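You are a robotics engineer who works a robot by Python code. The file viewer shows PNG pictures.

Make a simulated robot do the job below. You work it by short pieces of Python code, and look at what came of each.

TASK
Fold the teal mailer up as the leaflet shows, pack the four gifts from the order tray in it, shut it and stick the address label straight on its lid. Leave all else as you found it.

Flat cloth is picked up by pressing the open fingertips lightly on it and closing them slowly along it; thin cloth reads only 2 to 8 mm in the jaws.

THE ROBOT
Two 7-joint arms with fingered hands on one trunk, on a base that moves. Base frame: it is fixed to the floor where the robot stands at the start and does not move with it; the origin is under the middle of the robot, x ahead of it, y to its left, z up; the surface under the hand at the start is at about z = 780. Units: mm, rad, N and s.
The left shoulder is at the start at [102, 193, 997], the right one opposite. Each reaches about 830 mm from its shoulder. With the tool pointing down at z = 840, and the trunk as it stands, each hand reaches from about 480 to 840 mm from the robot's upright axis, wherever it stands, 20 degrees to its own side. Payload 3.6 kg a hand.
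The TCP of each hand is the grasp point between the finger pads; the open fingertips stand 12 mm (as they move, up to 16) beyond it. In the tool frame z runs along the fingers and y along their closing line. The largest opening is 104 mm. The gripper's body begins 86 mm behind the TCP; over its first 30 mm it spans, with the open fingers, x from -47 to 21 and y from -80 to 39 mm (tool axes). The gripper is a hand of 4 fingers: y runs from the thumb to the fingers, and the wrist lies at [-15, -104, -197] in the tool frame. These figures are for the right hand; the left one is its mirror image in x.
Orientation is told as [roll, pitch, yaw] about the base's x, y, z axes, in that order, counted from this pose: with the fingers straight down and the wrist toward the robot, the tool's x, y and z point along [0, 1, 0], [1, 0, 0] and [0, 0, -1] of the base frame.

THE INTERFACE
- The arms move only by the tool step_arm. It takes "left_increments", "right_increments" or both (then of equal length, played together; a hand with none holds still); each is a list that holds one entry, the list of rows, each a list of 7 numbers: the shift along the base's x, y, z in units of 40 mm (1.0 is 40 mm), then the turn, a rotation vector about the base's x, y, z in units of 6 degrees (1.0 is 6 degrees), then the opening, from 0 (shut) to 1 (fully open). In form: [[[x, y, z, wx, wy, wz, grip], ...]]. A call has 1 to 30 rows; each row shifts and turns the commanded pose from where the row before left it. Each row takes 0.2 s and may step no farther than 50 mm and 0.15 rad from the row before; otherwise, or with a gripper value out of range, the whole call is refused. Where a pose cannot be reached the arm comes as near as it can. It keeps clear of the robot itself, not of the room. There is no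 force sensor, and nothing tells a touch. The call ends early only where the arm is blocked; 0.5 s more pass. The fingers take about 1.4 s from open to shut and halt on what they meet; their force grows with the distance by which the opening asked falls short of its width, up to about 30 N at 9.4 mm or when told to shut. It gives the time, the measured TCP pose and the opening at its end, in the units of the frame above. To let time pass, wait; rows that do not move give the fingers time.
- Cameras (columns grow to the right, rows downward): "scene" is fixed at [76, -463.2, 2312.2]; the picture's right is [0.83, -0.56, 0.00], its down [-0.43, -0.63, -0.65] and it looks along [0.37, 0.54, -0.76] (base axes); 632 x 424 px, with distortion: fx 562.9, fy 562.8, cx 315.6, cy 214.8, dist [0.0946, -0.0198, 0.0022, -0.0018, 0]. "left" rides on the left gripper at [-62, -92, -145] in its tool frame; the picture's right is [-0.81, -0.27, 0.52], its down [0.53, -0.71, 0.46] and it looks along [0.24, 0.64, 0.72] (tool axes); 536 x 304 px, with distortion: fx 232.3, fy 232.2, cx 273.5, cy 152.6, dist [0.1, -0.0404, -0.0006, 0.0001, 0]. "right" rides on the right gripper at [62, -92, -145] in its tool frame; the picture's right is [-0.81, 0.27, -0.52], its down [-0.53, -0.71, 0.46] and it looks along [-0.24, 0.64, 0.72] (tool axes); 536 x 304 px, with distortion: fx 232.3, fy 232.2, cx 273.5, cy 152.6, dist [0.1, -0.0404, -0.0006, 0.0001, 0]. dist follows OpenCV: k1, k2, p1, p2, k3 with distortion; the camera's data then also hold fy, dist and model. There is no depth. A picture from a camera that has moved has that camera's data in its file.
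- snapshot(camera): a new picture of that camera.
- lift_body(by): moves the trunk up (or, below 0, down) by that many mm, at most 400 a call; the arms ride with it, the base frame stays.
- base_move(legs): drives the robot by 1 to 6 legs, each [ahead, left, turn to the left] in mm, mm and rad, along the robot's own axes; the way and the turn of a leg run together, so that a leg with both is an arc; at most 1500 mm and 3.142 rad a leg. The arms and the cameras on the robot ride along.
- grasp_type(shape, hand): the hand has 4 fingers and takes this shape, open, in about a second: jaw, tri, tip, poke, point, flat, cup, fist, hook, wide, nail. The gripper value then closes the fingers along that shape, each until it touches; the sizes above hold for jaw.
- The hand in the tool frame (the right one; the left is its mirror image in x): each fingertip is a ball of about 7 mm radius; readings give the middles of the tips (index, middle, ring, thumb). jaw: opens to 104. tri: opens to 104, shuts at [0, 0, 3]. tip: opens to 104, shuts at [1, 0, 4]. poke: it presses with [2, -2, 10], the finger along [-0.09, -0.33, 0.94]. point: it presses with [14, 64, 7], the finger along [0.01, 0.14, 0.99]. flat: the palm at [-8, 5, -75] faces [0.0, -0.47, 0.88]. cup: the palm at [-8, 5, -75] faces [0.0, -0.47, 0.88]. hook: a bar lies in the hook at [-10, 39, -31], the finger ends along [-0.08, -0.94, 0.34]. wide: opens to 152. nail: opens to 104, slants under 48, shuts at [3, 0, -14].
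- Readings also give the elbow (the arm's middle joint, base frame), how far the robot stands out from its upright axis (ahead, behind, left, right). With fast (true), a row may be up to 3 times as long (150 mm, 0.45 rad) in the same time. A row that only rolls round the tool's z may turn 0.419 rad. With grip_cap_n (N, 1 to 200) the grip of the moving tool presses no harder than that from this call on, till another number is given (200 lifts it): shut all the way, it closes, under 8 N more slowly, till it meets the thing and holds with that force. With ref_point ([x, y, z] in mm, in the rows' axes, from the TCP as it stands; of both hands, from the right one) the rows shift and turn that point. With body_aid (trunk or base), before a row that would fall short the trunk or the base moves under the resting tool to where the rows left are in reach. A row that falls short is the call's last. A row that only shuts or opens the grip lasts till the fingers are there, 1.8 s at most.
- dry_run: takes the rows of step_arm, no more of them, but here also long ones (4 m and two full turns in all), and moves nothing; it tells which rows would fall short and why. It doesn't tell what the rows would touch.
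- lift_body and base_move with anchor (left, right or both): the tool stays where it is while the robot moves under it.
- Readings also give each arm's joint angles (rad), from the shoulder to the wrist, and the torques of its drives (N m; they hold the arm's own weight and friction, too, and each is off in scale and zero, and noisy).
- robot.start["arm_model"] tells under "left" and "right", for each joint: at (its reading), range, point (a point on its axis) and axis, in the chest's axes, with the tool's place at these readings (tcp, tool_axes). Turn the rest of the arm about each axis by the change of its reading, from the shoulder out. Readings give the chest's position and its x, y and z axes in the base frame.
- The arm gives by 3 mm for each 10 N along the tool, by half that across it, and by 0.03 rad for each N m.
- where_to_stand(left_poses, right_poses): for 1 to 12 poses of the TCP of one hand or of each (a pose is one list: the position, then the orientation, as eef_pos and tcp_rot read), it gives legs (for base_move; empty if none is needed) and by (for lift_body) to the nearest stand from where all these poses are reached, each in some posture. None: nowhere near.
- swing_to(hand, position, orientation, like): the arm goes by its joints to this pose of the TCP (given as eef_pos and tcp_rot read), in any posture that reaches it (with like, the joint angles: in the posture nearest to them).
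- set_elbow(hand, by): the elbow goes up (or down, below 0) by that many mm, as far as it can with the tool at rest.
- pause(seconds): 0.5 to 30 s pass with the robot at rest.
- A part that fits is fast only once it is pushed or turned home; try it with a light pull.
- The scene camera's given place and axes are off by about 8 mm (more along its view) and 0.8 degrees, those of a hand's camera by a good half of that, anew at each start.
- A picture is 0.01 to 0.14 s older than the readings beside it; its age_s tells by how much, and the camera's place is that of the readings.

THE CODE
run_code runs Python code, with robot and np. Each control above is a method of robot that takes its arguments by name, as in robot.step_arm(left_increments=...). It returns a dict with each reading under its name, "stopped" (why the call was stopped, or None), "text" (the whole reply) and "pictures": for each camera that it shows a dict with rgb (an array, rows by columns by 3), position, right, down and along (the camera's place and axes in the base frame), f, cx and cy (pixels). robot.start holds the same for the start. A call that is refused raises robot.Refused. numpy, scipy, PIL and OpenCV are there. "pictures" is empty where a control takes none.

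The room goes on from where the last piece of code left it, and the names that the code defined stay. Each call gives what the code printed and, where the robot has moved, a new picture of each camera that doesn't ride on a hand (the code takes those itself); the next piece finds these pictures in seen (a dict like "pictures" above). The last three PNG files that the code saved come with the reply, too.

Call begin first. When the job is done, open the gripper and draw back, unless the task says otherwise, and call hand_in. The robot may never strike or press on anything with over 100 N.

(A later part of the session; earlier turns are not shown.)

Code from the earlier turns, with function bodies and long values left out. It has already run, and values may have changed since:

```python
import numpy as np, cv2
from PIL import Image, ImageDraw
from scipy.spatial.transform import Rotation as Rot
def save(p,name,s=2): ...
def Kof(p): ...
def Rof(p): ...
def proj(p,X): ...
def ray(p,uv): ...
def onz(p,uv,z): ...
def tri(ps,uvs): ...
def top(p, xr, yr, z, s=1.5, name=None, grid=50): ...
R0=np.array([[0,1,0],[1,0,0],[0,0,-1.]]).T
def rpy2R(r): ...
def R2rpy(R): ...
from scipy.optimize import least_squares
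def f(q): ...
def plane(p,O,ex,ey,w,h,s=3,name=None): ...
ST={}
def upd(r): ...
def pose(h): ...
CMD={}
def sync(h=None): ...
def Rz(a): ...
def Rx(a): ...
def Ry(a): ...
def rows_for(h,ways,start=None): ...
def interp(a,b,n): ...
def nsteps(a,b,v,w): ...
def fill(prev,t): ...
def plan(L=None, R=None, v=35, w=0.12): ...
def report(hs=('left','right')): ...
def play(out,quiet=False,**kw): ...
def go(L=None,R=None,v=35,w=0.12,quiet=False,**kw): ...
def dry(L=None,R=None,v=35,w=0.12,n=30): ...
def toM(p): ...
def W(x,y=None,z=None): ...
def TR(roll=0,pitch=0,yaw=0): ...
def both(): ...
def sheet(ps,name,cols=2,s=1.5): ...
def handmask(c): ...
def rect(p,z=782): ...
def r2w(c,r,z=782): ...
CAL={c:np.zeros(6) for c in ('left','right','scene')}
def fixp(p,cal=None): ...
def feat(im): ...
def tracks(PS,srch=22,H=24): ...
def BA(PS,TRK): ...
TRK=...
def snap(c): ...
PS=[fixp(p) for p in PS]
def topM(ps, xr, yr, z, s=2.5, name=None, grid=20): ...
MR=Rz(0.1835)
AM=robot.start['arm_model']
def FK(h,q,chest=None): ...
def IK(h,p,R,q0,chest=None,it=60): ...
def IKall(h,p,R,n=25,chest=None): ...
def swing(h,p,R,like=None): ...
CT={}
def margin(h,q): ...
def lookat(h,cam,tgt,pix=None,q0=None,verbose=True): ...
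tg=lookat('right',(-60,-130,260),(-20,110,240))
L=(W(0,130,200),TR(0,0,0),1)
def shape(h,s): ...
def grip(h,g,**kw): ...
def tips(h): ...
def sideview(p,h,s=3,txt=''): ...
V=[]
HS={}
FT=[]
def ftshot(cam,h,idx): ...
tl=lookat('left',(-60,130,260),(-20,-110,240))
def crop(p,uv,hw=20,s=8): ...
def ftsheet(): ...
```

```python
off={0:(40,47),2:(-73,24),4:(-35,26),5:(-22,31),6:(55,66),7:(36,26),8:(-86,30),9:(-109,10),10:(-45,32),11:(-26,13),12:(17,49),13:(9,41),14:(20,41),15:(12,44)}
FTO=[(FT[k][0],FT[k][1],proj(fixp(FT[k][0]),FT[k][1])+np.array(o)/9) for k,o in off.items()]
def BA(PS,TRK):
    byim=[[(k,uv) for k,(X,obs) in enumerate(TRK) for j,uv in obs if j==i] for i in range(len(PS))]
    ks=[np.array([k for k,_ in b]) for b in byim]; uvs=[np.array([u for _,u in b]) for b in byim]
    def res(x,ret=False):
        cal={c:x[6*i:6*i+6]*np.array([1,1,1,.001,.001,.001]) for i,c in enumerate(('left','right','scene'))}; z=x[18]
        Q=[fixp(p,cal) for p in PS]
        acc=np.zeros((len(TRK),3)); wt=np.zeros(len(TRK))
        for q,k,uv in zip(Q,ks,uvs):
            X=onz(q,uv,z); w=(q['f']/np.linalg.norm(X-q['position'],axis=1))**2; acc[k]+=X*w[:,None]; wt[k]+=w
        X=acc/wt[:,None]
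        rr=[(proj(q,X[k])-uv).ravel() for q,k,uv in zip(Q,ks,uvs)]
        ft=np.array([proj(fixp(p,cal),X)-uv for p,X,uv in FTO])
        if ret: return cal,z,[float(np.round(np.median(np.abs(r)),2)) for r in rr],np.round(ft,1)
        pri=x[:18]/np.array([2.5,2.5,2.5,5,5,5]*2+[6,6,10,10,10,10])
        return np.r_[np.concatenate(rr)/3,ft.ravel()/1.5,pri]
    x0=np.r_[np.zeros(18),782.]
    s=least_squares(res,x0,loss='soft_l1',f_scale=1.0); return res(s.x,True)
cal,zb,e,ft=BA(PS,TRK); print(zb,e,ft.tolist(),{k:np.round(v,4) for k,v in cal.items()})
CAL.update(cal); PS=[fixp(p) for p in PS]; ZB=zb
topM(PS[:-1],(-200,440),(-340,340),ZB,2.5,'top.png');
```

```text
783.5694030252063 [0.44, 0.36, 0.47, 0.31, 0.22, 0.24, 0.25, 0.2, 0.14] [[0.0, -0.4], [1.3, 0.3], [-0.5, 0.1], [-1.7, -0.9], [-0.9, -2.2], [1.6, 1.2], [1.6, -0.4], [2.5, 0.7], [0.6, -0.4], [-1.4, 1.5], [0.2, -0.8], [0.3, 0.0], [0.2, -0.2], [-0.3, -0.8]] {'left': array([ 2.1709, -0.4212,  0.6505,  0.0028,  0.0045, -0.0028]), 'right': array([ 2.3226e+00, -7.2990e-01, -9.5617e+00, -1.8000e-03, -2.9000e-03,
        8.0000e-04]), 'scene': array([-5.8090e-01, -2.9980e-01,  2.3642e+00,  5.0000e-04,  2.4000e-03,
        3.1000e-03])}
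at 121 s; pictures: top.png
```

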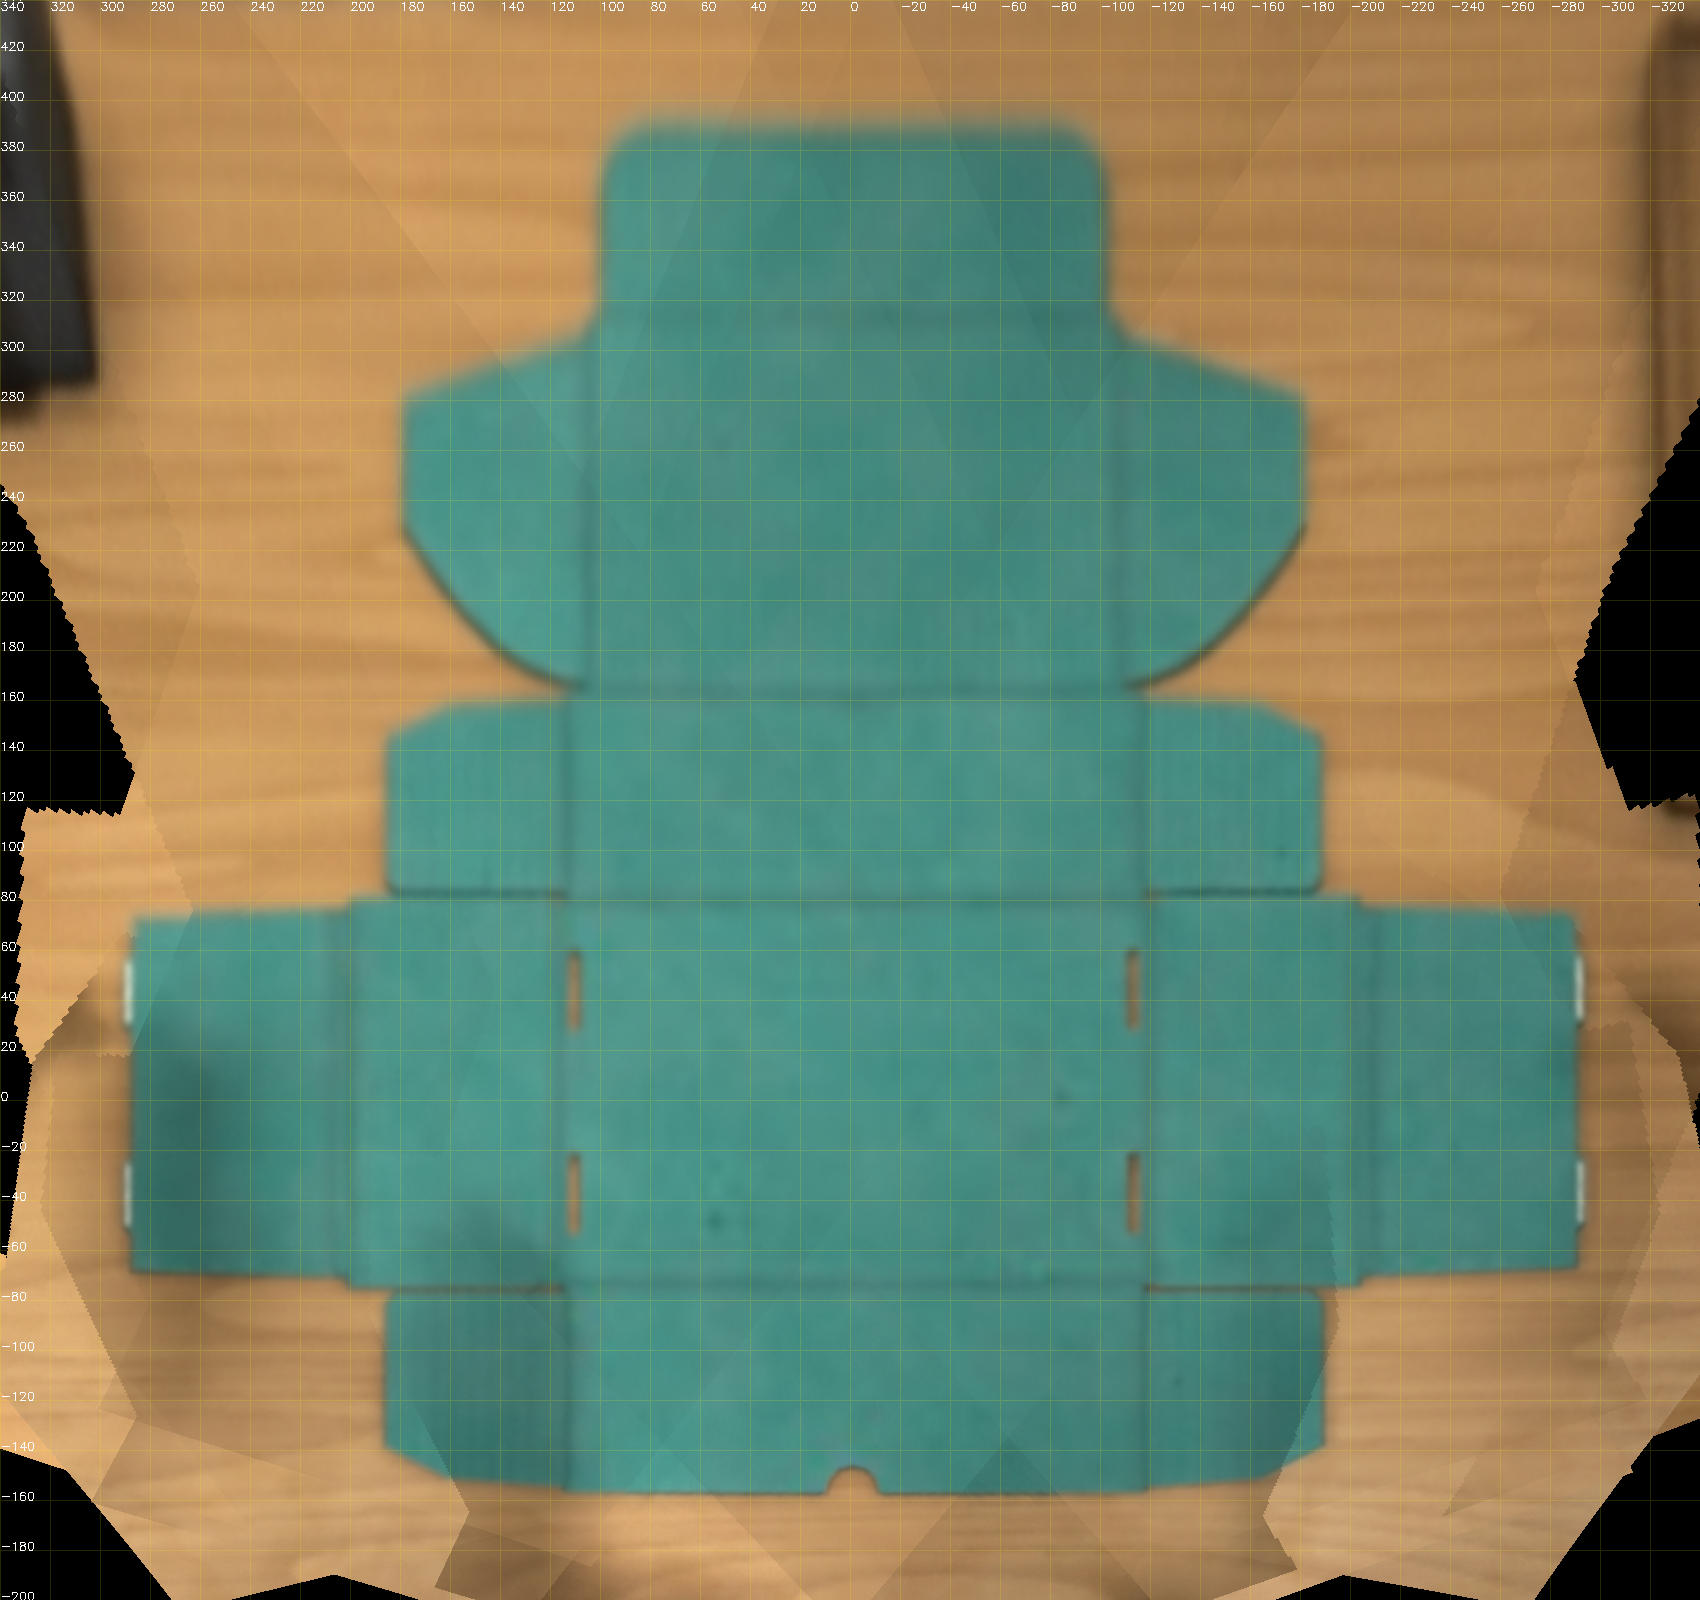

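```python
MO=W(2.7,-0.7,0); MO[2]=781.0
for c in ('left','right'):
    p=fixp(CT[c][2]); CT[c]=((p['position']-p['tp'])@p['tR'], Rof(p)@p['tR'], p)
np.set_printoptions(suppress=True,precision=2,linewidth=160)
go(L=(W(0,150,200),TR(0,0,-0.6)),R=(W(-140,-130,200),TR()))
shape('left','poke'); print(ST['left_fingertips'])
def at(h,pt,R,off,g=None):
    return (W(pt)-R@np.array(off,float),R,g)
PK={'left':np.array([-2.5,-0.3,3.3]),'right':np.array([2.5,-0.3,3.3])}
RL=TR(0,0,-1.0)
tg=at('left',(25,60,22),RL,PK['left'])
if dry(L=tg): go(L=tg)
def force(h,tq0):
    q=ST[h+'_joint angles']; p,R,pts,axs=FK(h,q); J=np.cross(axs,(p-pts)/1000)
    d=np.array(ST[h+'_joint torques'])-tq0
    return MR.T@np.linalg.lstsq(J,d,rcond=None)[0]
tq0=np.array(ST['left_joint torques'])
for z in [18,15,13,11,9,7]:
    go(L=at('left',(25,60,z),RL,PK['left']),quiet=True)
    print(z,tips('left')[0],toM(pose('left')[0])-toM(CMD['left'][0]),ST['left_fingertips'][0],force('left',tq0))
```

```text
left pos [ -1.4 149.4 198.3] err [-1.4 -0.6 -1.7] rot 0.004 w 46.3
right pos [-141.4 -130.7  199.4] err [-1.4 -0.7 -0.6] rot 0.002 w 104.0
[[-2.4, 5.9, 5.1], [9.5, -2.3, -40.0], [24.8, -7.5, -50.8], [-11.4, 0.9, -38.5]]
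DRY(6 rows): every row is in reach
left pos [27.8 58.8 24.6] err [ 0.5 -2.3 -0.7] rot 0.004 w 0.2
18 [26.67 58.89 19.59] [ 1.19 -0.94  1.1 ] [-2.2, 0.1, 2.8] [-0.16 -0.66  0.54]
15 [25.23 58.24 16.39] [-0.26 -1.59  0.9 ] [-2.2, 0.1, 2.8] [ 1.16 -1.   -0.98]
13 [25.05 59.49 13.29] [-0.43 -0.34 -0.2 ] [-2.2, 0.1, 2.8] [ 0.29 -0.65 -0.17]
11 [25.4  59.73 12.29] [-0.08 -0.1   0.8 ] [-2.2, 0.1, 2.8] [ 0.39 -0.79 -0.06]
9 [26.62 58.08  9.89] [ 1.14 -1.75  0.4 ] [-2.2, 0.1, 2.8] [ 0.96 -0.93 -0.53]
7 [26.07 59.09  9.69] [ 1.4 -2.   2.1] [-2.2, -1.4, 2.7] [ 0.   -0.21 -1.29]
at 130 s; pictures: scene
```

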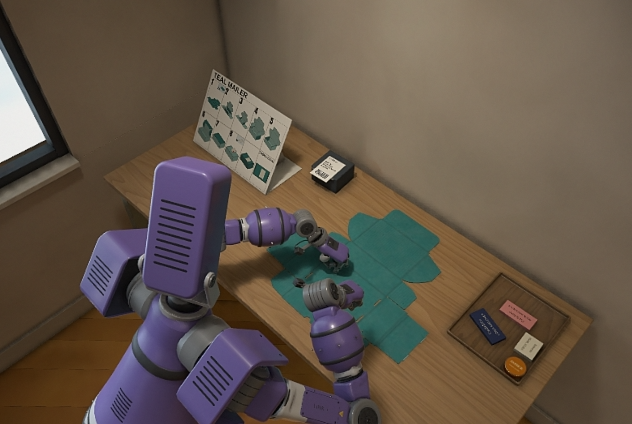

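```python
for z in [5,4]:
    go(L=at('left',(25,60,z),RL,PK['left']),quiet=True)
    print(z,tips('left')[0],toM(pose('left')[0])-toM(CMD['left'][0]),ST['left_fingertips'][0],force('left',tq0))
grip('right',0.44); print(ST['right_fingertips'])
TH={'right':np.array(ST['right_fingertips'][3])}
RR=TR(0,-0.10,0)
tg=at('right',(-178,-55,25),RR,TH['right'])
if dry(R=tg): go(R=tg)
tqr=np.array(ST['right_joint torques'])
for z in [16,12,10,9,8,7]:
    go(R=at('right',(-178,-55,z),RR,TH['right']),quiet=True)
    print(z,tips('right')[[3,0]].ravel(),toM(pose('right')[0])-toM(CMD['right'][0]),ST['right_fingertips'][3],force('right',tqr))
def look(cams=('left','right'),s=2):
    global LP
    LP={c:snap(c) for c in cams}
    sheet([np.clip(LP[c]['rgb']*1.2,0,255).astype(np.uint8) for c in cams],'hands.png',1,s)
look()
```

```text
5 [25.65 58.68 11.28] [ 1.88 -1.58  5.5 ] [-3.4, -1.2, 2.5] [ 0.42 -0.98 -5.23]
4 [25.28 59.78 10.77] [ 1.64 -1.23  5.1 ] [-3.1, -1.9, 1.6] [ 0.23 -0.85 -7.7 ]
[[1.1, 29.5, -14.0], [-8.8, -3.7, -47.3], [-24.7, -7.1, -54.2], [1.1, -31.0, -14.1]]
DRY(6 rows): every row is in reach
right pos [-147.3  -56.1   12.5] err [-1.6 -0.  -1.6] rot 0.008 w 46.2
16 [-180.76  -54.83   16.19 -120.51  -54.74   21.65] [-2.85  0.21 -0.07] [1.1, -31.0, -14.1] [ 0.43 -0.28 -0.65]
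12 [-180.19  -53.92   13.09 -119.93  -53.83   18.55] [-2.27  1.12  0.83] [1.1, -31.0, -14.1] [-1.11 -0.88  0.74]
10 [-180.19  -55.04    9.69 -119.94  -54.95   15.15] [-2.28  0.01 -0.57] [1.1, -31.0, -14.1] [ 1.26 -0.1  -1.2 ]
9 [-180.05  -56.49    8.69 -119.8   -56.4    14.15] [-2.14 -1.44 -0.57] [1.1, -31.0, -14.1] [ 1.18  0.88 -1.5 ]
8 [-180.11  -56.28    8.49 -119.86  -56.19   13.95] [-2.2  -1.23  0.23] [1.1, -31.0, -14.1] [ 1.4   0.7  -0.71]
7 [-179.11  -55.24    7.09 -118.86  -55.15   12.55] [-1.2  -0.19 -0.17] [1.1, -31.0, -14.1] [ 1.41  0.93 -1.57]
at 138 s; pictures: scene, hands.png
```

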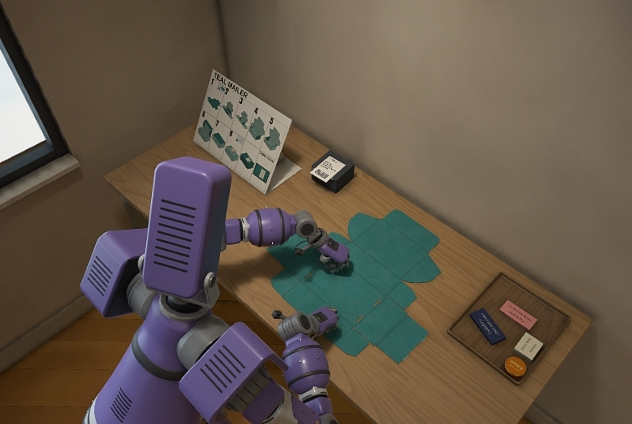

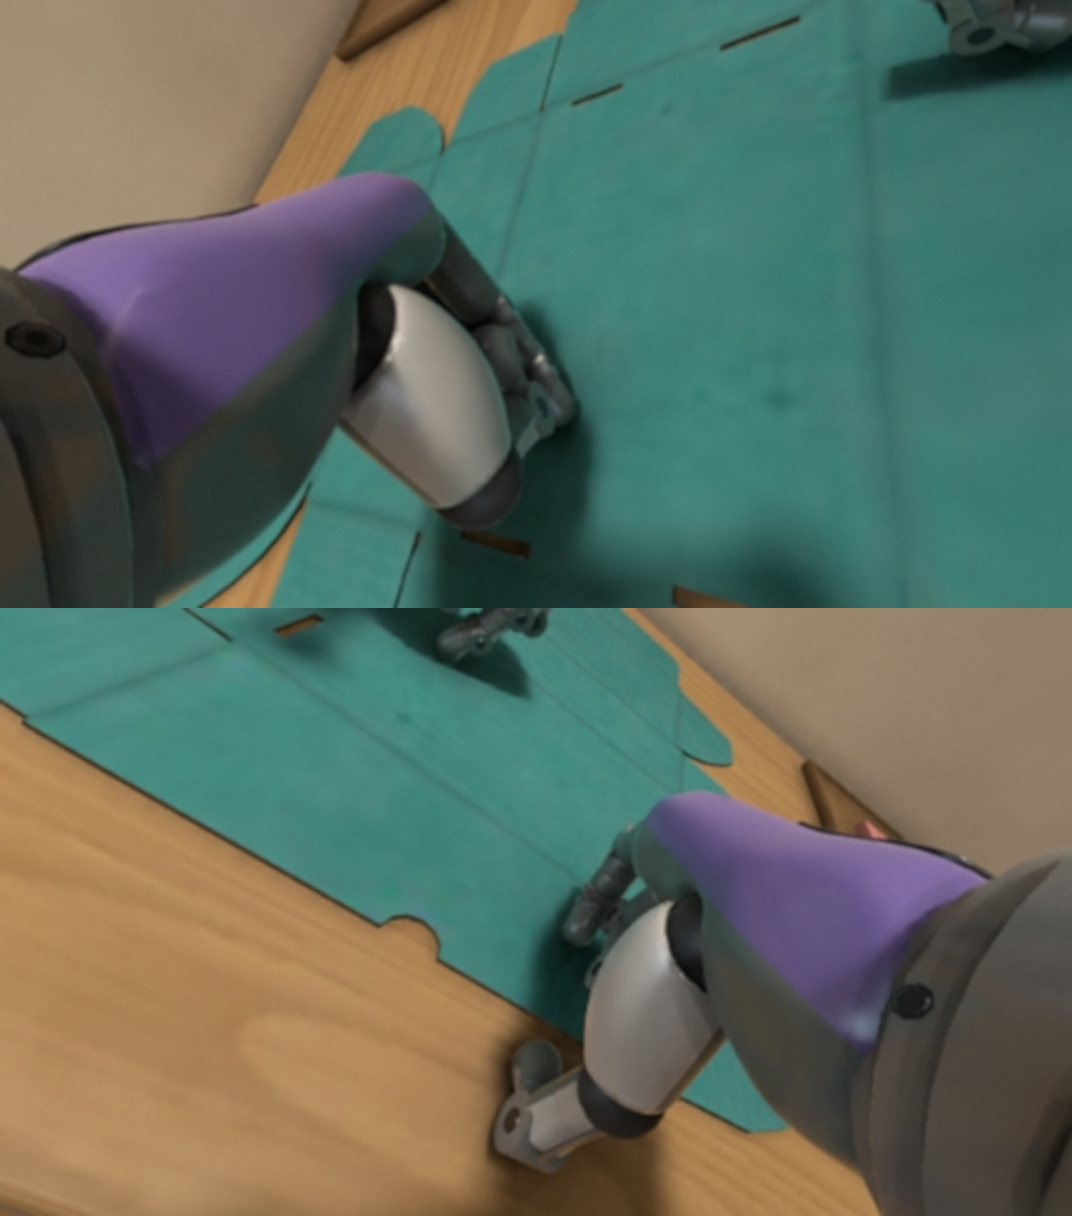

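```python
def st(h,i,tq=None):
    print('  tip',tips(h)[i],'err',toM(pose(h)[0])-toM(CMD[h][0]),'ft',ST[h+'_fingertips'][i],'' if tq is None else force(h,tq))
for x,z in [(-176,5.5),(-174,4.5),(-168,4.5),(-164,4.5),(-160,4.5),(-157,5)]:
    go(R=at('right',(x,-55,z),RR,TH['right']),quiet=True,v=3)
    print(x,z,end=''); st('right',3,tqr)
look()
```

```text
-176 5.5  tip [-177.37  -55.26    6.52] err [-1.47 -0.21  0.73] ft [1.1, -31.0, -14.1] [ 3.54  1.11 -3.83]
-174 4.5  tip [-174.73  -54.72    8.23] err [-1.23 -0.73  2.03] ft [2.2, -30.5, -15.4] [ 3.27  0.07 -4.33]
-168 4.5  tip [-170.31  -56.83    7.17] err [-2.14 -1.26  1.83] ft [0.7, -31.2, -14.7] [ 3.   -0.03 -4.11]
-164 4.5  tip [-164.58  -56.17    7.33] err [-2.1  -0.89  1.83] ft [0.9, -29.5, -14.7] [ 4.63  1.07 -5.08]
-160 4.5  tip [-162.51  -55.16    6.36] err [-3.49  0.04  2.13] ft [1.0, -30.2, -13.4] [ 6.51  1.75 -5.59]
-157 5  tip [-159.7   -55.42    7.34] err [-3.34 -0.54  1.13] ft [1.3, -30.4, -14.9] [ 7.05  2.56 -4.2 ]
at 143 s; pictures: scene, hands.png
```

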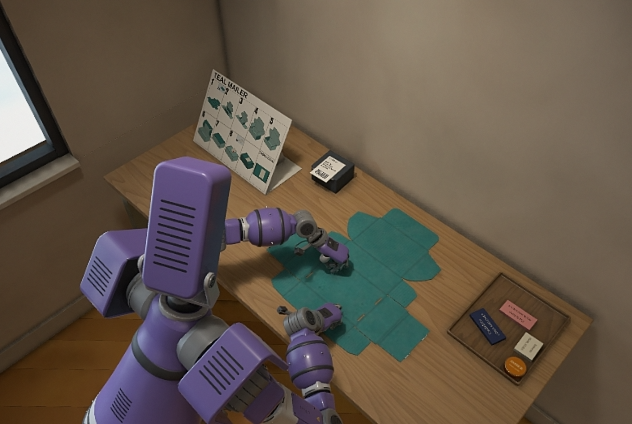

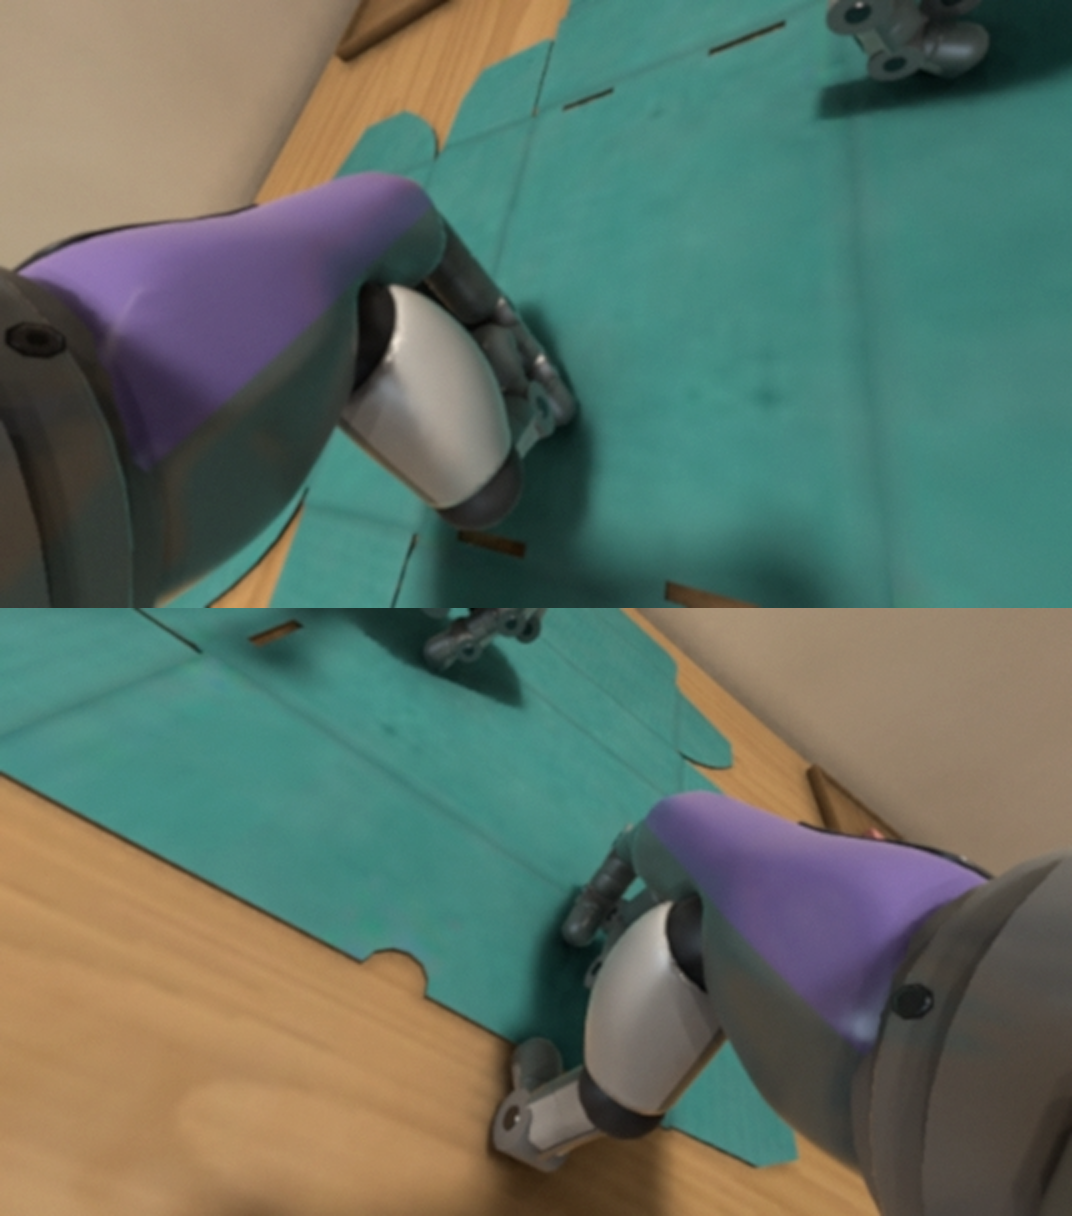

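```python
for x,z in [(-157,9),(-156.5,14),(-155,20)]:
    go(R=at('right',(x,-55,z),RR,TH['right']),quiet=True,v=2)
    print(x,z,end=''); st('right',3,tqr)
look()
```

```text
-157 9  tip [-157.97  -55.68   10.17] err [-1.73 -0.64  0.03] ft [1.1, -30.2, -15.0] [ 2.   -0.54  0.43]
-156.5 14  tip [-157.57  -54.79   14.78] err [-0.97  0.15  0.03] ft [1.2, -31.1, -14.7] [ 2.45  0.9  -0.75]
-155 20  tip [-156.35  -55.96   19.92] err [-1.26 -0.99 -0.87] ft [1.2, -31.1, -14.7] [ 2.24 -0.18 -0.04]
at 146 s; pictures: scene, hands.png
```

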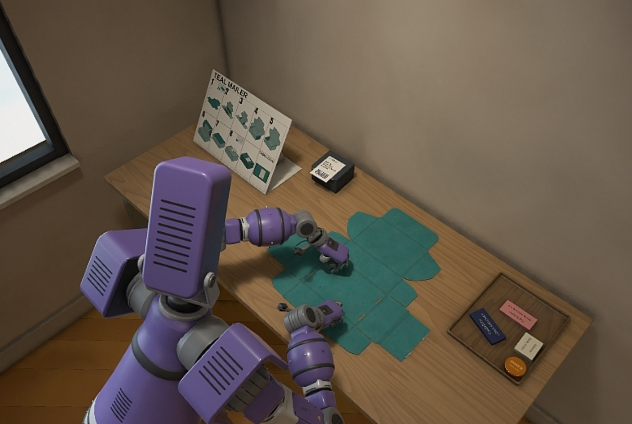

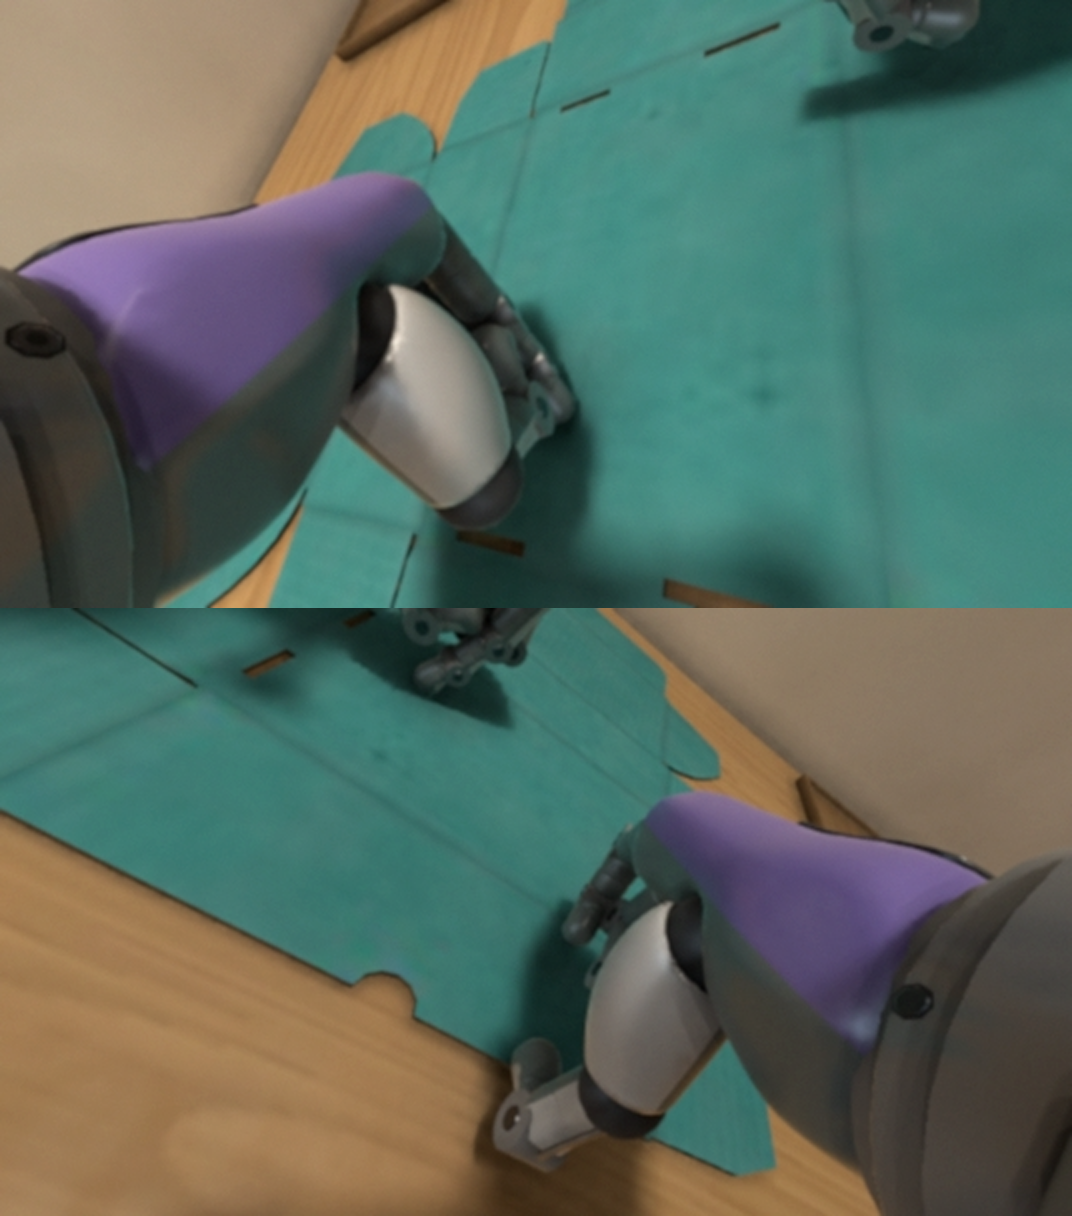

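```python
go(L=at('left',(25,90,100),RL,PK['left']),R=at('right',(-170,-55,70),RR,TH['right']))
shape('left','jaw')
ANG=dict(f=0,b=0,lid=0,tuck=0,dL=0,dR=0,eFL=0,eFR=0,eBL=0,eBR=0,sL=0,sR=0,rL=0,rR=0,iL=0,iR=0)
def Tm(R=np.eye(3),t=(0,0,0)):
    M=np.eye(4); M[:3,:3]=R; M[:3,3]=t; return M
def hinge(pt,ax,deg):
    R=Rot.from_rotvec(np.array(ax,float)*np.radians(deg)).as_matrix(); pt=np.array(pt,float); return Tm(R,pt-R@pt)
HZ=1.5
def frames(A=None):
    A={**ANG,**(A or {})}; F={'base':np.eye(4)}
    F['f']=hinge((-76,0,HZ),(0,1,0),A['f']); F['b']=hinge((76,0,HZ),(0,-1,0),A['b'])
    F['lid']=F['b']@hinge((161,0,HZ),(0,-1,0),A['lid']); F['tuck']=F['lid']@hinge((310,0,HZ),(0,-1,0),A['tuck'])
    for n,s in (('L',1),('R',-1)):
        F['d'+n]=F['lid']@hinge((0,s*106.5,HZ),(s,0,0),A['d'+n])
        F['eF'+n]=F['f']@hinge((0,s*115,HZ),(s,0,0),A['eF'+n]); F['eB'+n]=F['b']@hinge((0,s*115,HZ),(s,0,0),A['eB'+n])
        F['s'+n]=hinge((0,s*120,HZ),(s,0,0),A['s'+n]); F['r'+n]=F['s'+n]@hinge((0,s*201,HZ),(s,0,0),A['r'+n]); F['i'+n]=F['r'+n]@hinge((0,s*209,HZ),(s,0,0),A['i'+n])
    return F
POLY={'base':[[(-76,-120),(76,-120),(76,120),(-76,120)]]+[[(a*25,b*109),(a*57,b*109),(a*57,b*114),(a*25,b*114)] for a in(1,-1) for b in (1,-1)],
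 'f':[[(-76,-115),(-160,-115),(-160,-10),(-150,0),(-160,10),(-160,115),(-76,115)]],'b':[[(76,-115),(161,-115),(161,115),(76,115)]],
 'lid':[[(161,-106.5),(310,-106.5),(310,106.5),(161,106.5)]],'tuck':[[(310,-102),(370,-102),(383,-97),(388,-84),(388,84),(383,97),(370,102),(310,102)]]}
for n,s in (('L',1),('R',-1)):
    m=lambda P:[[(x,s*y) for x,y in P]]
    POLY['d'+n]=m([(163,106.5),(166,124),(175,140),(197,162),(226,179.5),(280,179.5),(302,106.5)])
    POLY['eF'+n]=m([(-79,115),(-79,187),(-141,187),(-153,165),(-158,115)]); POLY['eB'+n]=m([(80,115),(80,187),(142,187),(154,165),(158,115)])
    POLY['s'+n]=m([(-78,120),(78,120),(78,201),(-78,201)]); POLY['r'+n]=m([(-74,201),(74,201),(74,209),(-74,209)])
    POLY['i'+n]=m([(-74,209),(74,209),(71,288),(53,288),(53,291.5),(28,291.5),(28,288),(-28,288),(-28,291.5),(-53,291.5),(-53,288),(-71,288)])
def mp(name,pt,A=None):
    pt=np.array(pt,float)
    if pt.shape[-1]==2: pt=np.concatenate([pt,np.full(pt.shape[:-1]+(1,),HZ+0.7)],-1)
    M=frames(A)[name]; return pt@M[:3,:3].T+M[:3,3]
def overlay(p,A=None,s=2,box=None,only=None,gain=1.25):
    x0,y0,x1,y1=box or (0,0,p['rgb'].shape[1],p['rgb'].shape[0])
    im=cv2.resize(p['rgb'][y0:y1,x0:x1],None,fx=s,fy=s,interpolation=cv2.INTER_CUBIC); im=np.ascontiguousarray(np.clip(im*gain,0,255).astype(np.uint8)); ov=im.copy()
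    for k,PP in POLY.items():
        if only is not None and k not in only: continue
        for P in PP:
            P=np.array(P+[P[0]],float); P=np.concatenate([np.linspace(P[i],P[i+1],8) for i in range(len(P)-1)])
            uv=proj(p,W(mp(k,P,A))); ok=(np.abs(uv)<900).all(1); uv=((uv-[x0,y0]+0.5)*s-0.5)
            for i in range(len(uv)-1):
                if ok[i] and ok[i+1]: cv2.line(ov,tuple((uv[i]*16).astype(int)),tuple((uv[i+1]*16).astype(int)),(255,255,0),1,cv2.LINE_AA,4)
    return cv2.addWeighted(im,0.5,ov,0.5,0)
def stack(ims,name):
    w=max(i.shape[1] for i in ims); Image.fromarray(np.vstack([np.pad(i,((0,0),(0,w-i.shape[1]),(0,0))) for i in ims])).save(name)
def shiftM(dx,dy,da):
    global MO,MR
    MO=W(dx,dy,0); MR=MR@Rz(da); print('M:',MO,np.arctan2(MR[1,0],MR[0,0]))
def slots(p,rng=14):
    # centres of the 4 floor slots seen in p (M frame)
    out=[]
    for a in (1,-1):
        for b in (1,-1):
            c=np.array([a*41,b*111.5]); s=3
            im=topM([p,p],(c[0]-17-rng,c[0]+17+rng),(c[1]-rng,c[1]+rng),MO[2]+2.0,s,grid=0).astype(float)
            if (im.sum(2)==0).mean()>0.1: continue
            f=(im[...,0]-im[...,1])/(im.sum(2)+1)*3-np.log(im.sum(2)+1)*0.5; T=np.zeros((40*s,11*s),np.float32); T[4*s:36*s,3*s:8*s]=1
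            m=cv2.matchTemplate(f.astype(np.float32),cv2.GaussianBlur(T,(0,0),2),cv2.TM_CCOEFF_NORMED); _,mx,_,(u,v)=cv2.minMaxLoc(m)
            if mx>0.7: out.append((c,np.array([c[0]+17+rng-(v/s+20),c[1]+rng-(u/s+5.5)]),mx))
    return out
def fit2(prs):
    A=np.array([p[0] for p in prs]);B=np.array([p[1] for p in prs])
    f=lambda x:(A@Rz(x[2])[:2,:2].T+x[:2]-B).ravel()
    s=least_squares(f,[0,0,0],loss='soft_l1'); print('fit',s.x[:2],'%.4f'%s.x[2],'res',s.fun); return s.x
upd(robot.pause(seconds=0.5)); LP={c:snap(c) for c in ('left','right','scene')}
prs=sum([slots(p) for p in LP.values()],[]); print(prs); shiftM(*fit2(prs))
def show(A=None,only=None,cams=('left','right'),sb=(230,150,470,380)):
    global LP
    LP={c:snap(c) for c in tuple(cams)+('scene',)}
    if cams: stack([overlay(LP[c],A,only=only) for c in cams],'hands.png')
    stack([overlay(LP['scene'],A,4,sb,only=only)],'sc.png')
show()
```

```text
left pos [ 26.   91.7 104.8] err [-1.3  0.6  1.5] rot 0.006 w 0.2
right pos [-139.7  -57.2   58.8] err [-1.9 -1.1 -0.3] rot 0.006 w 46.2
[(array([  41. , -111.5]), array([  47.67, -112.  ]), 0.8971847891807556), (array([-41. , 111.5]), array([-39.  , 111.33]), 0.9744330048561096), (array([ -41. , -111.5]), array([ -34.33, -113.33]), 0.9437068104743958), (array([ 41. , 111.5]), array([ 46.  , 113.67]), 0.909408450126648), (array([-41. , 111.5]), array([-37.  , 111.67]), 0.9577364921569824), (array([-41. , 111.5]), array([-36.67, 114.  ]), 0.772944986820221)]
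fit [5.36 0.48] 0.0115 res [-0.02  1.46  2.07  0.17 -0.02  1.85 -0.93 -1.22  0.07 -0.17 -0.26 -2.5 ]
M: [710.58 314.91 781.  ] 0.19504621318276094
at 148 s; pictures: scene, hands.png, sc.png
```

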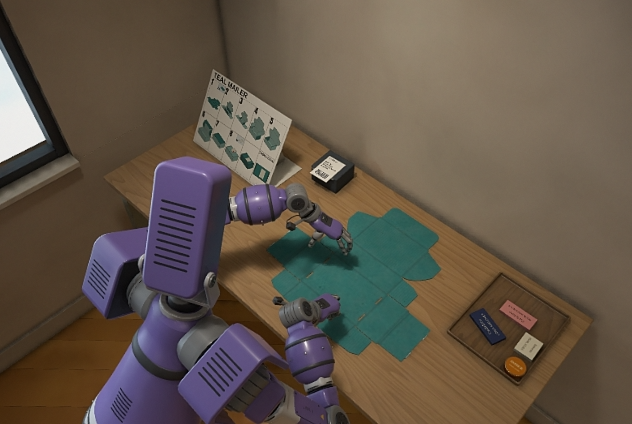

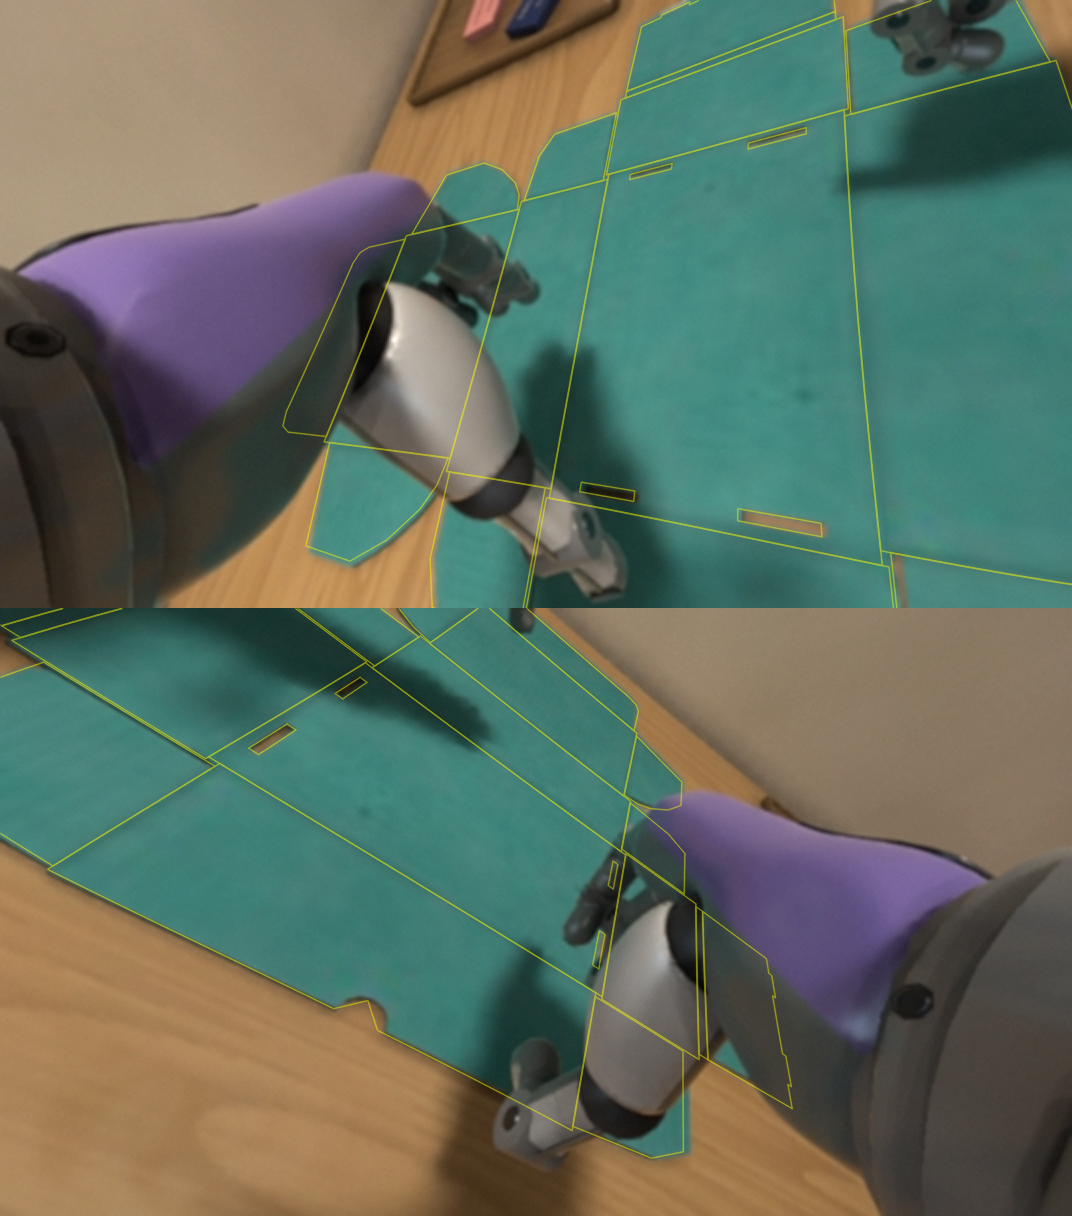

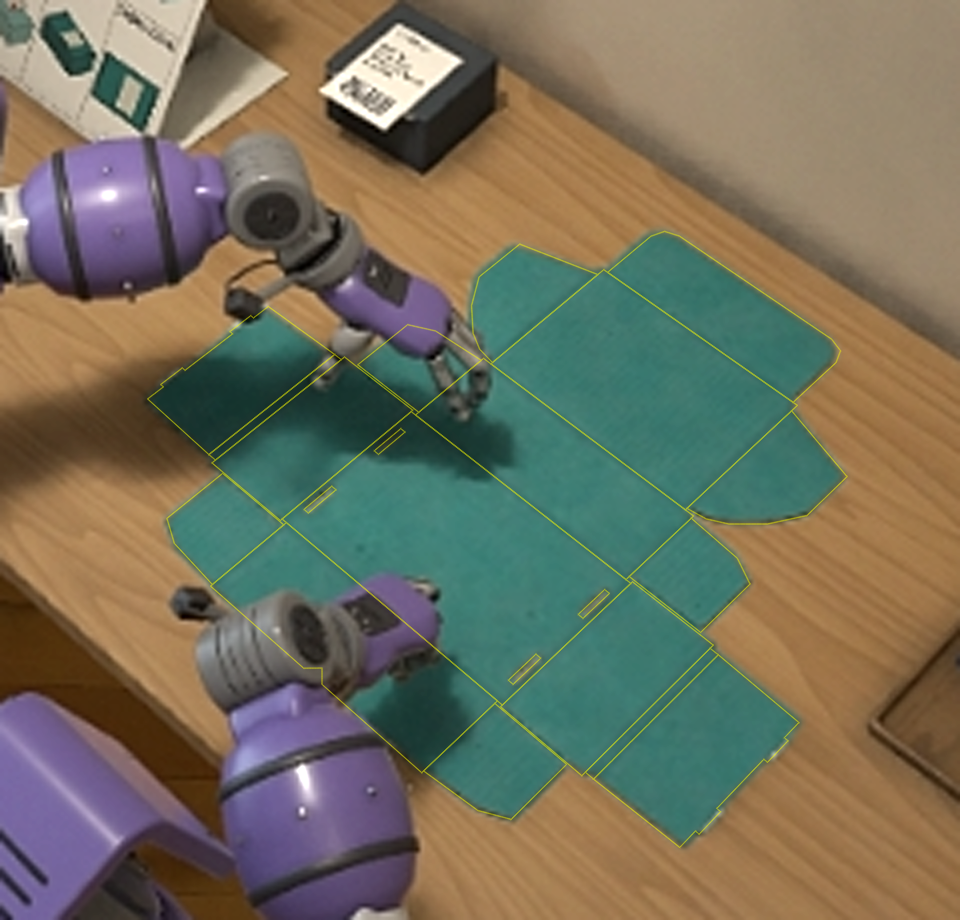

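```python
V=[]
for k,P,R in [(13,np.array([705.3,313.46,774])*0+0,None)]:
    pass
def tipview(k,Rt,s=12):
    p,X=FT[k]; p=fixp(p)
    im=plane(p,X+Rt@np.array([0,-32,-25]),Rt[:,1],Rt[:,2],64,42,s); im=np.ascontiguousarray(np.clip(im*1.6,0,255).astype(np.uint8))
    cv2.circle(im,(32*s,25*s),7*s,(255,0,0),1); cv2.line(im,(0,32*s),(64*s,32*s),(255,255,0),1); return im
Rt=Rz(0.1835)@R0
sheet([tipview(k,Rt) for k in (11,10,13,12,5,4)],'a.png',2,1)
```

```text
at 148 s; pictures: a.png
```

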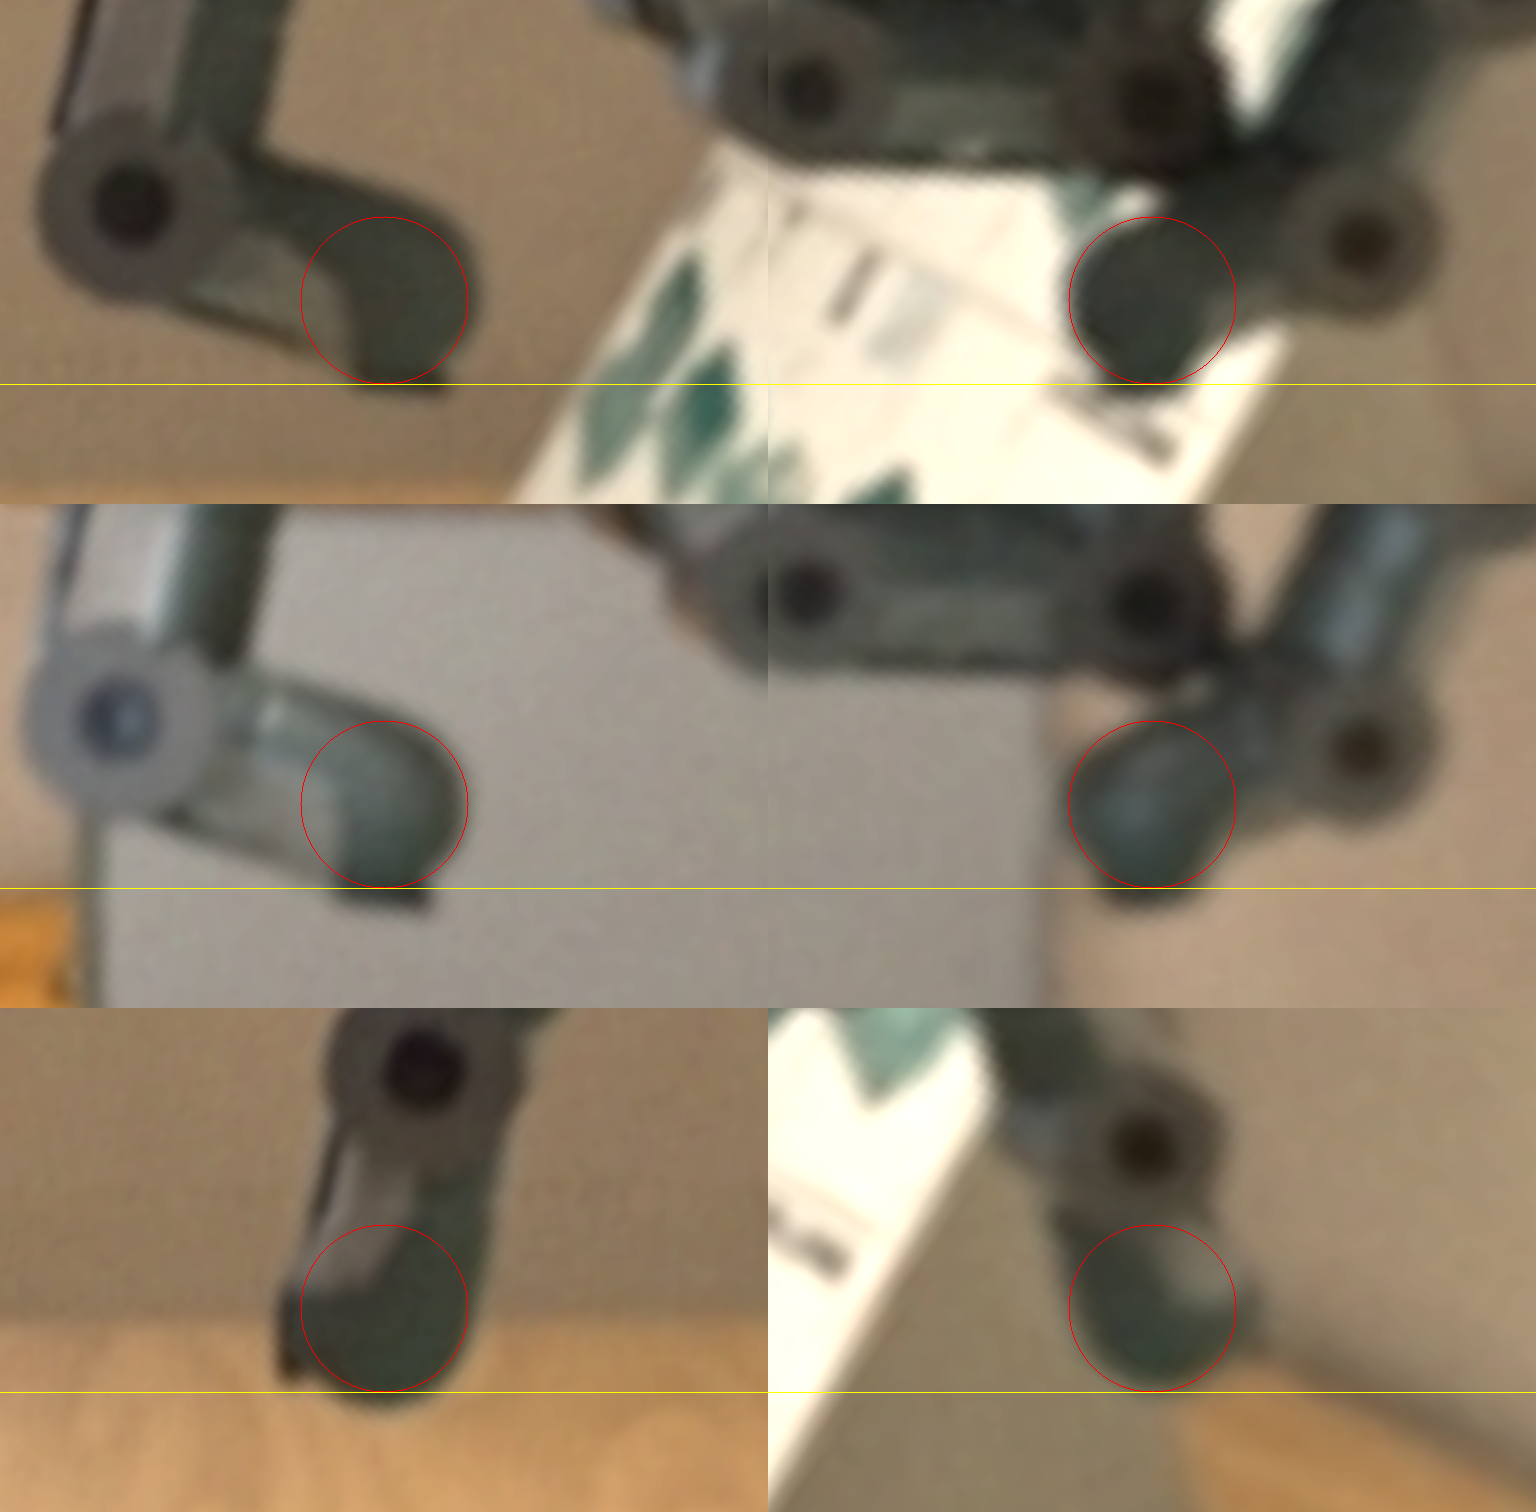

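```python
RLp=TR(0,0,-1.45)
tg=(W(30,18,30),RLp,1.0)
if dry(L=tg): go(L=tg)
tql=np.array(ST['left_joint torques'])
for z in (16,12,9,7):
    go(L=(W(30,18,z),),v=4,quiet=True); print(z,tips('left')[:,2],force('left',tql))
print(tips('left'))
RR=TR(0,-0.05,0)
go(R=at('right',(-176,-35,14),RR,TH['right'])); tqr=np.array(ST['right_joint torques'])
for x,z in [(-174,5.5),(-168,5.5),(-164,5.5),(-161,5.5),(-158,5.5)]:
    go(R=at('right',(x,-35,z),RR,TH['right']),quiet=True,v=3)
    print(x,z,end=''); st('right',3,tqr)
show()
```

```text
DRY(4 rows): every row is in reach
left pos [29.9 17.6 30.3] err [-0.1 -0.4  0.3] rot 0.003 w 98.2
16 [13.06 13.19 17.2  15.42] [-0.52  1.57  1.34]
12 [ 9.86  9.99 14.   12.22] [-0.51  0.45  0.3 ]
clock: 152.0
left_eef_pos: [734.5, 336.5, 794.9]
left_tcp_rot: [0.001, -0.003, -1.254]
left_width: 98.2
left_shape: jaw
left_fingertips: [[-5.6, 55.1, 4.2], [11.3, 59.1, 4.1], [26.9, 59.2, 0.1], [0.0, -59.2, 1.5]]
left_joint angles: [1.56, -0.058, -0.979, 0.168, 1.588, -1.112, -1.508]
left_joint torques: [18.24, -1.34, 1.97, 3.08, 0.52, -0.05, 0.09]
left_elbow: [447.7, 424.8, 1101.0]
left hand out of reach, approached as far as the arm can: row 1 (row 1: the arm is stretched; short by 4.0 mm and 0.0 rad)
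right_eef_pos: [578.0, 232.0, 840.1]
right_tcp_rot: [0.001, -0.093, 0.186]
right_width: 46.2
right_shape: nail
right_fingertips: [[1.1, 29.5, -14.0], [-8.8, -3.7, -47.3], [-24.7, -7.1, -54.2
left pos [27.6 16.5 13.9] err [-2.4 -1.5  4.9] rot 0.003 w 98.2
9 [ 9.86  9.99 14.   12.22] [-0.54  0.41 -0.01]
7 [ 8.78 10.28 13.2   9.81] [-1.82 -0.34 -8.01]
[[ 29.04 -38.53   8.78]
 [ 45.95 -40.99  10.28]
 [ 61.75 -38.62  13.2 ]
 [ 20.8   75.64   9.81]]
right pos [-147.3  -36.8    0.3] err [-3.  -0.7 -1.2] rot 0.008 w 46.2
-174 5.5  tip [-176.75  -35.21    7.48] err [-2.69 -0.5   1.23] ft [1.2, -31.1, -14.7] [ 2.17  1.3  -2.87]
-168 5.5  tip [-169.85  -35.05    8.1 ] err [-1.71 -0.25  2.03] ft [1.2, -31.1, -14.7] [ 2.83  1.29 -3.26]
-164 5.5  tip [-164.83  -35.74    6.7 ] err [-0.65 -0.94  0.73] ft [1.2, -31.1, -14.7] [ 2.86  0.97 -4.79]
-161 5.5  tip [-164.7   -34.33    7.93] err [-3.58  0.47  1.83] ft [1.2, -31.1, -14.7] [ 8.33  2.71 -7.36]
-158 5.5  tip [-162.13  -36.12    7.75] err [-4.1  -0.93  1.53] ft [0.8, -31.1, -14.6] [ 9.97  2.19 -5.65]
at 164 s; pictures: scene, hands.png, sc.png
```

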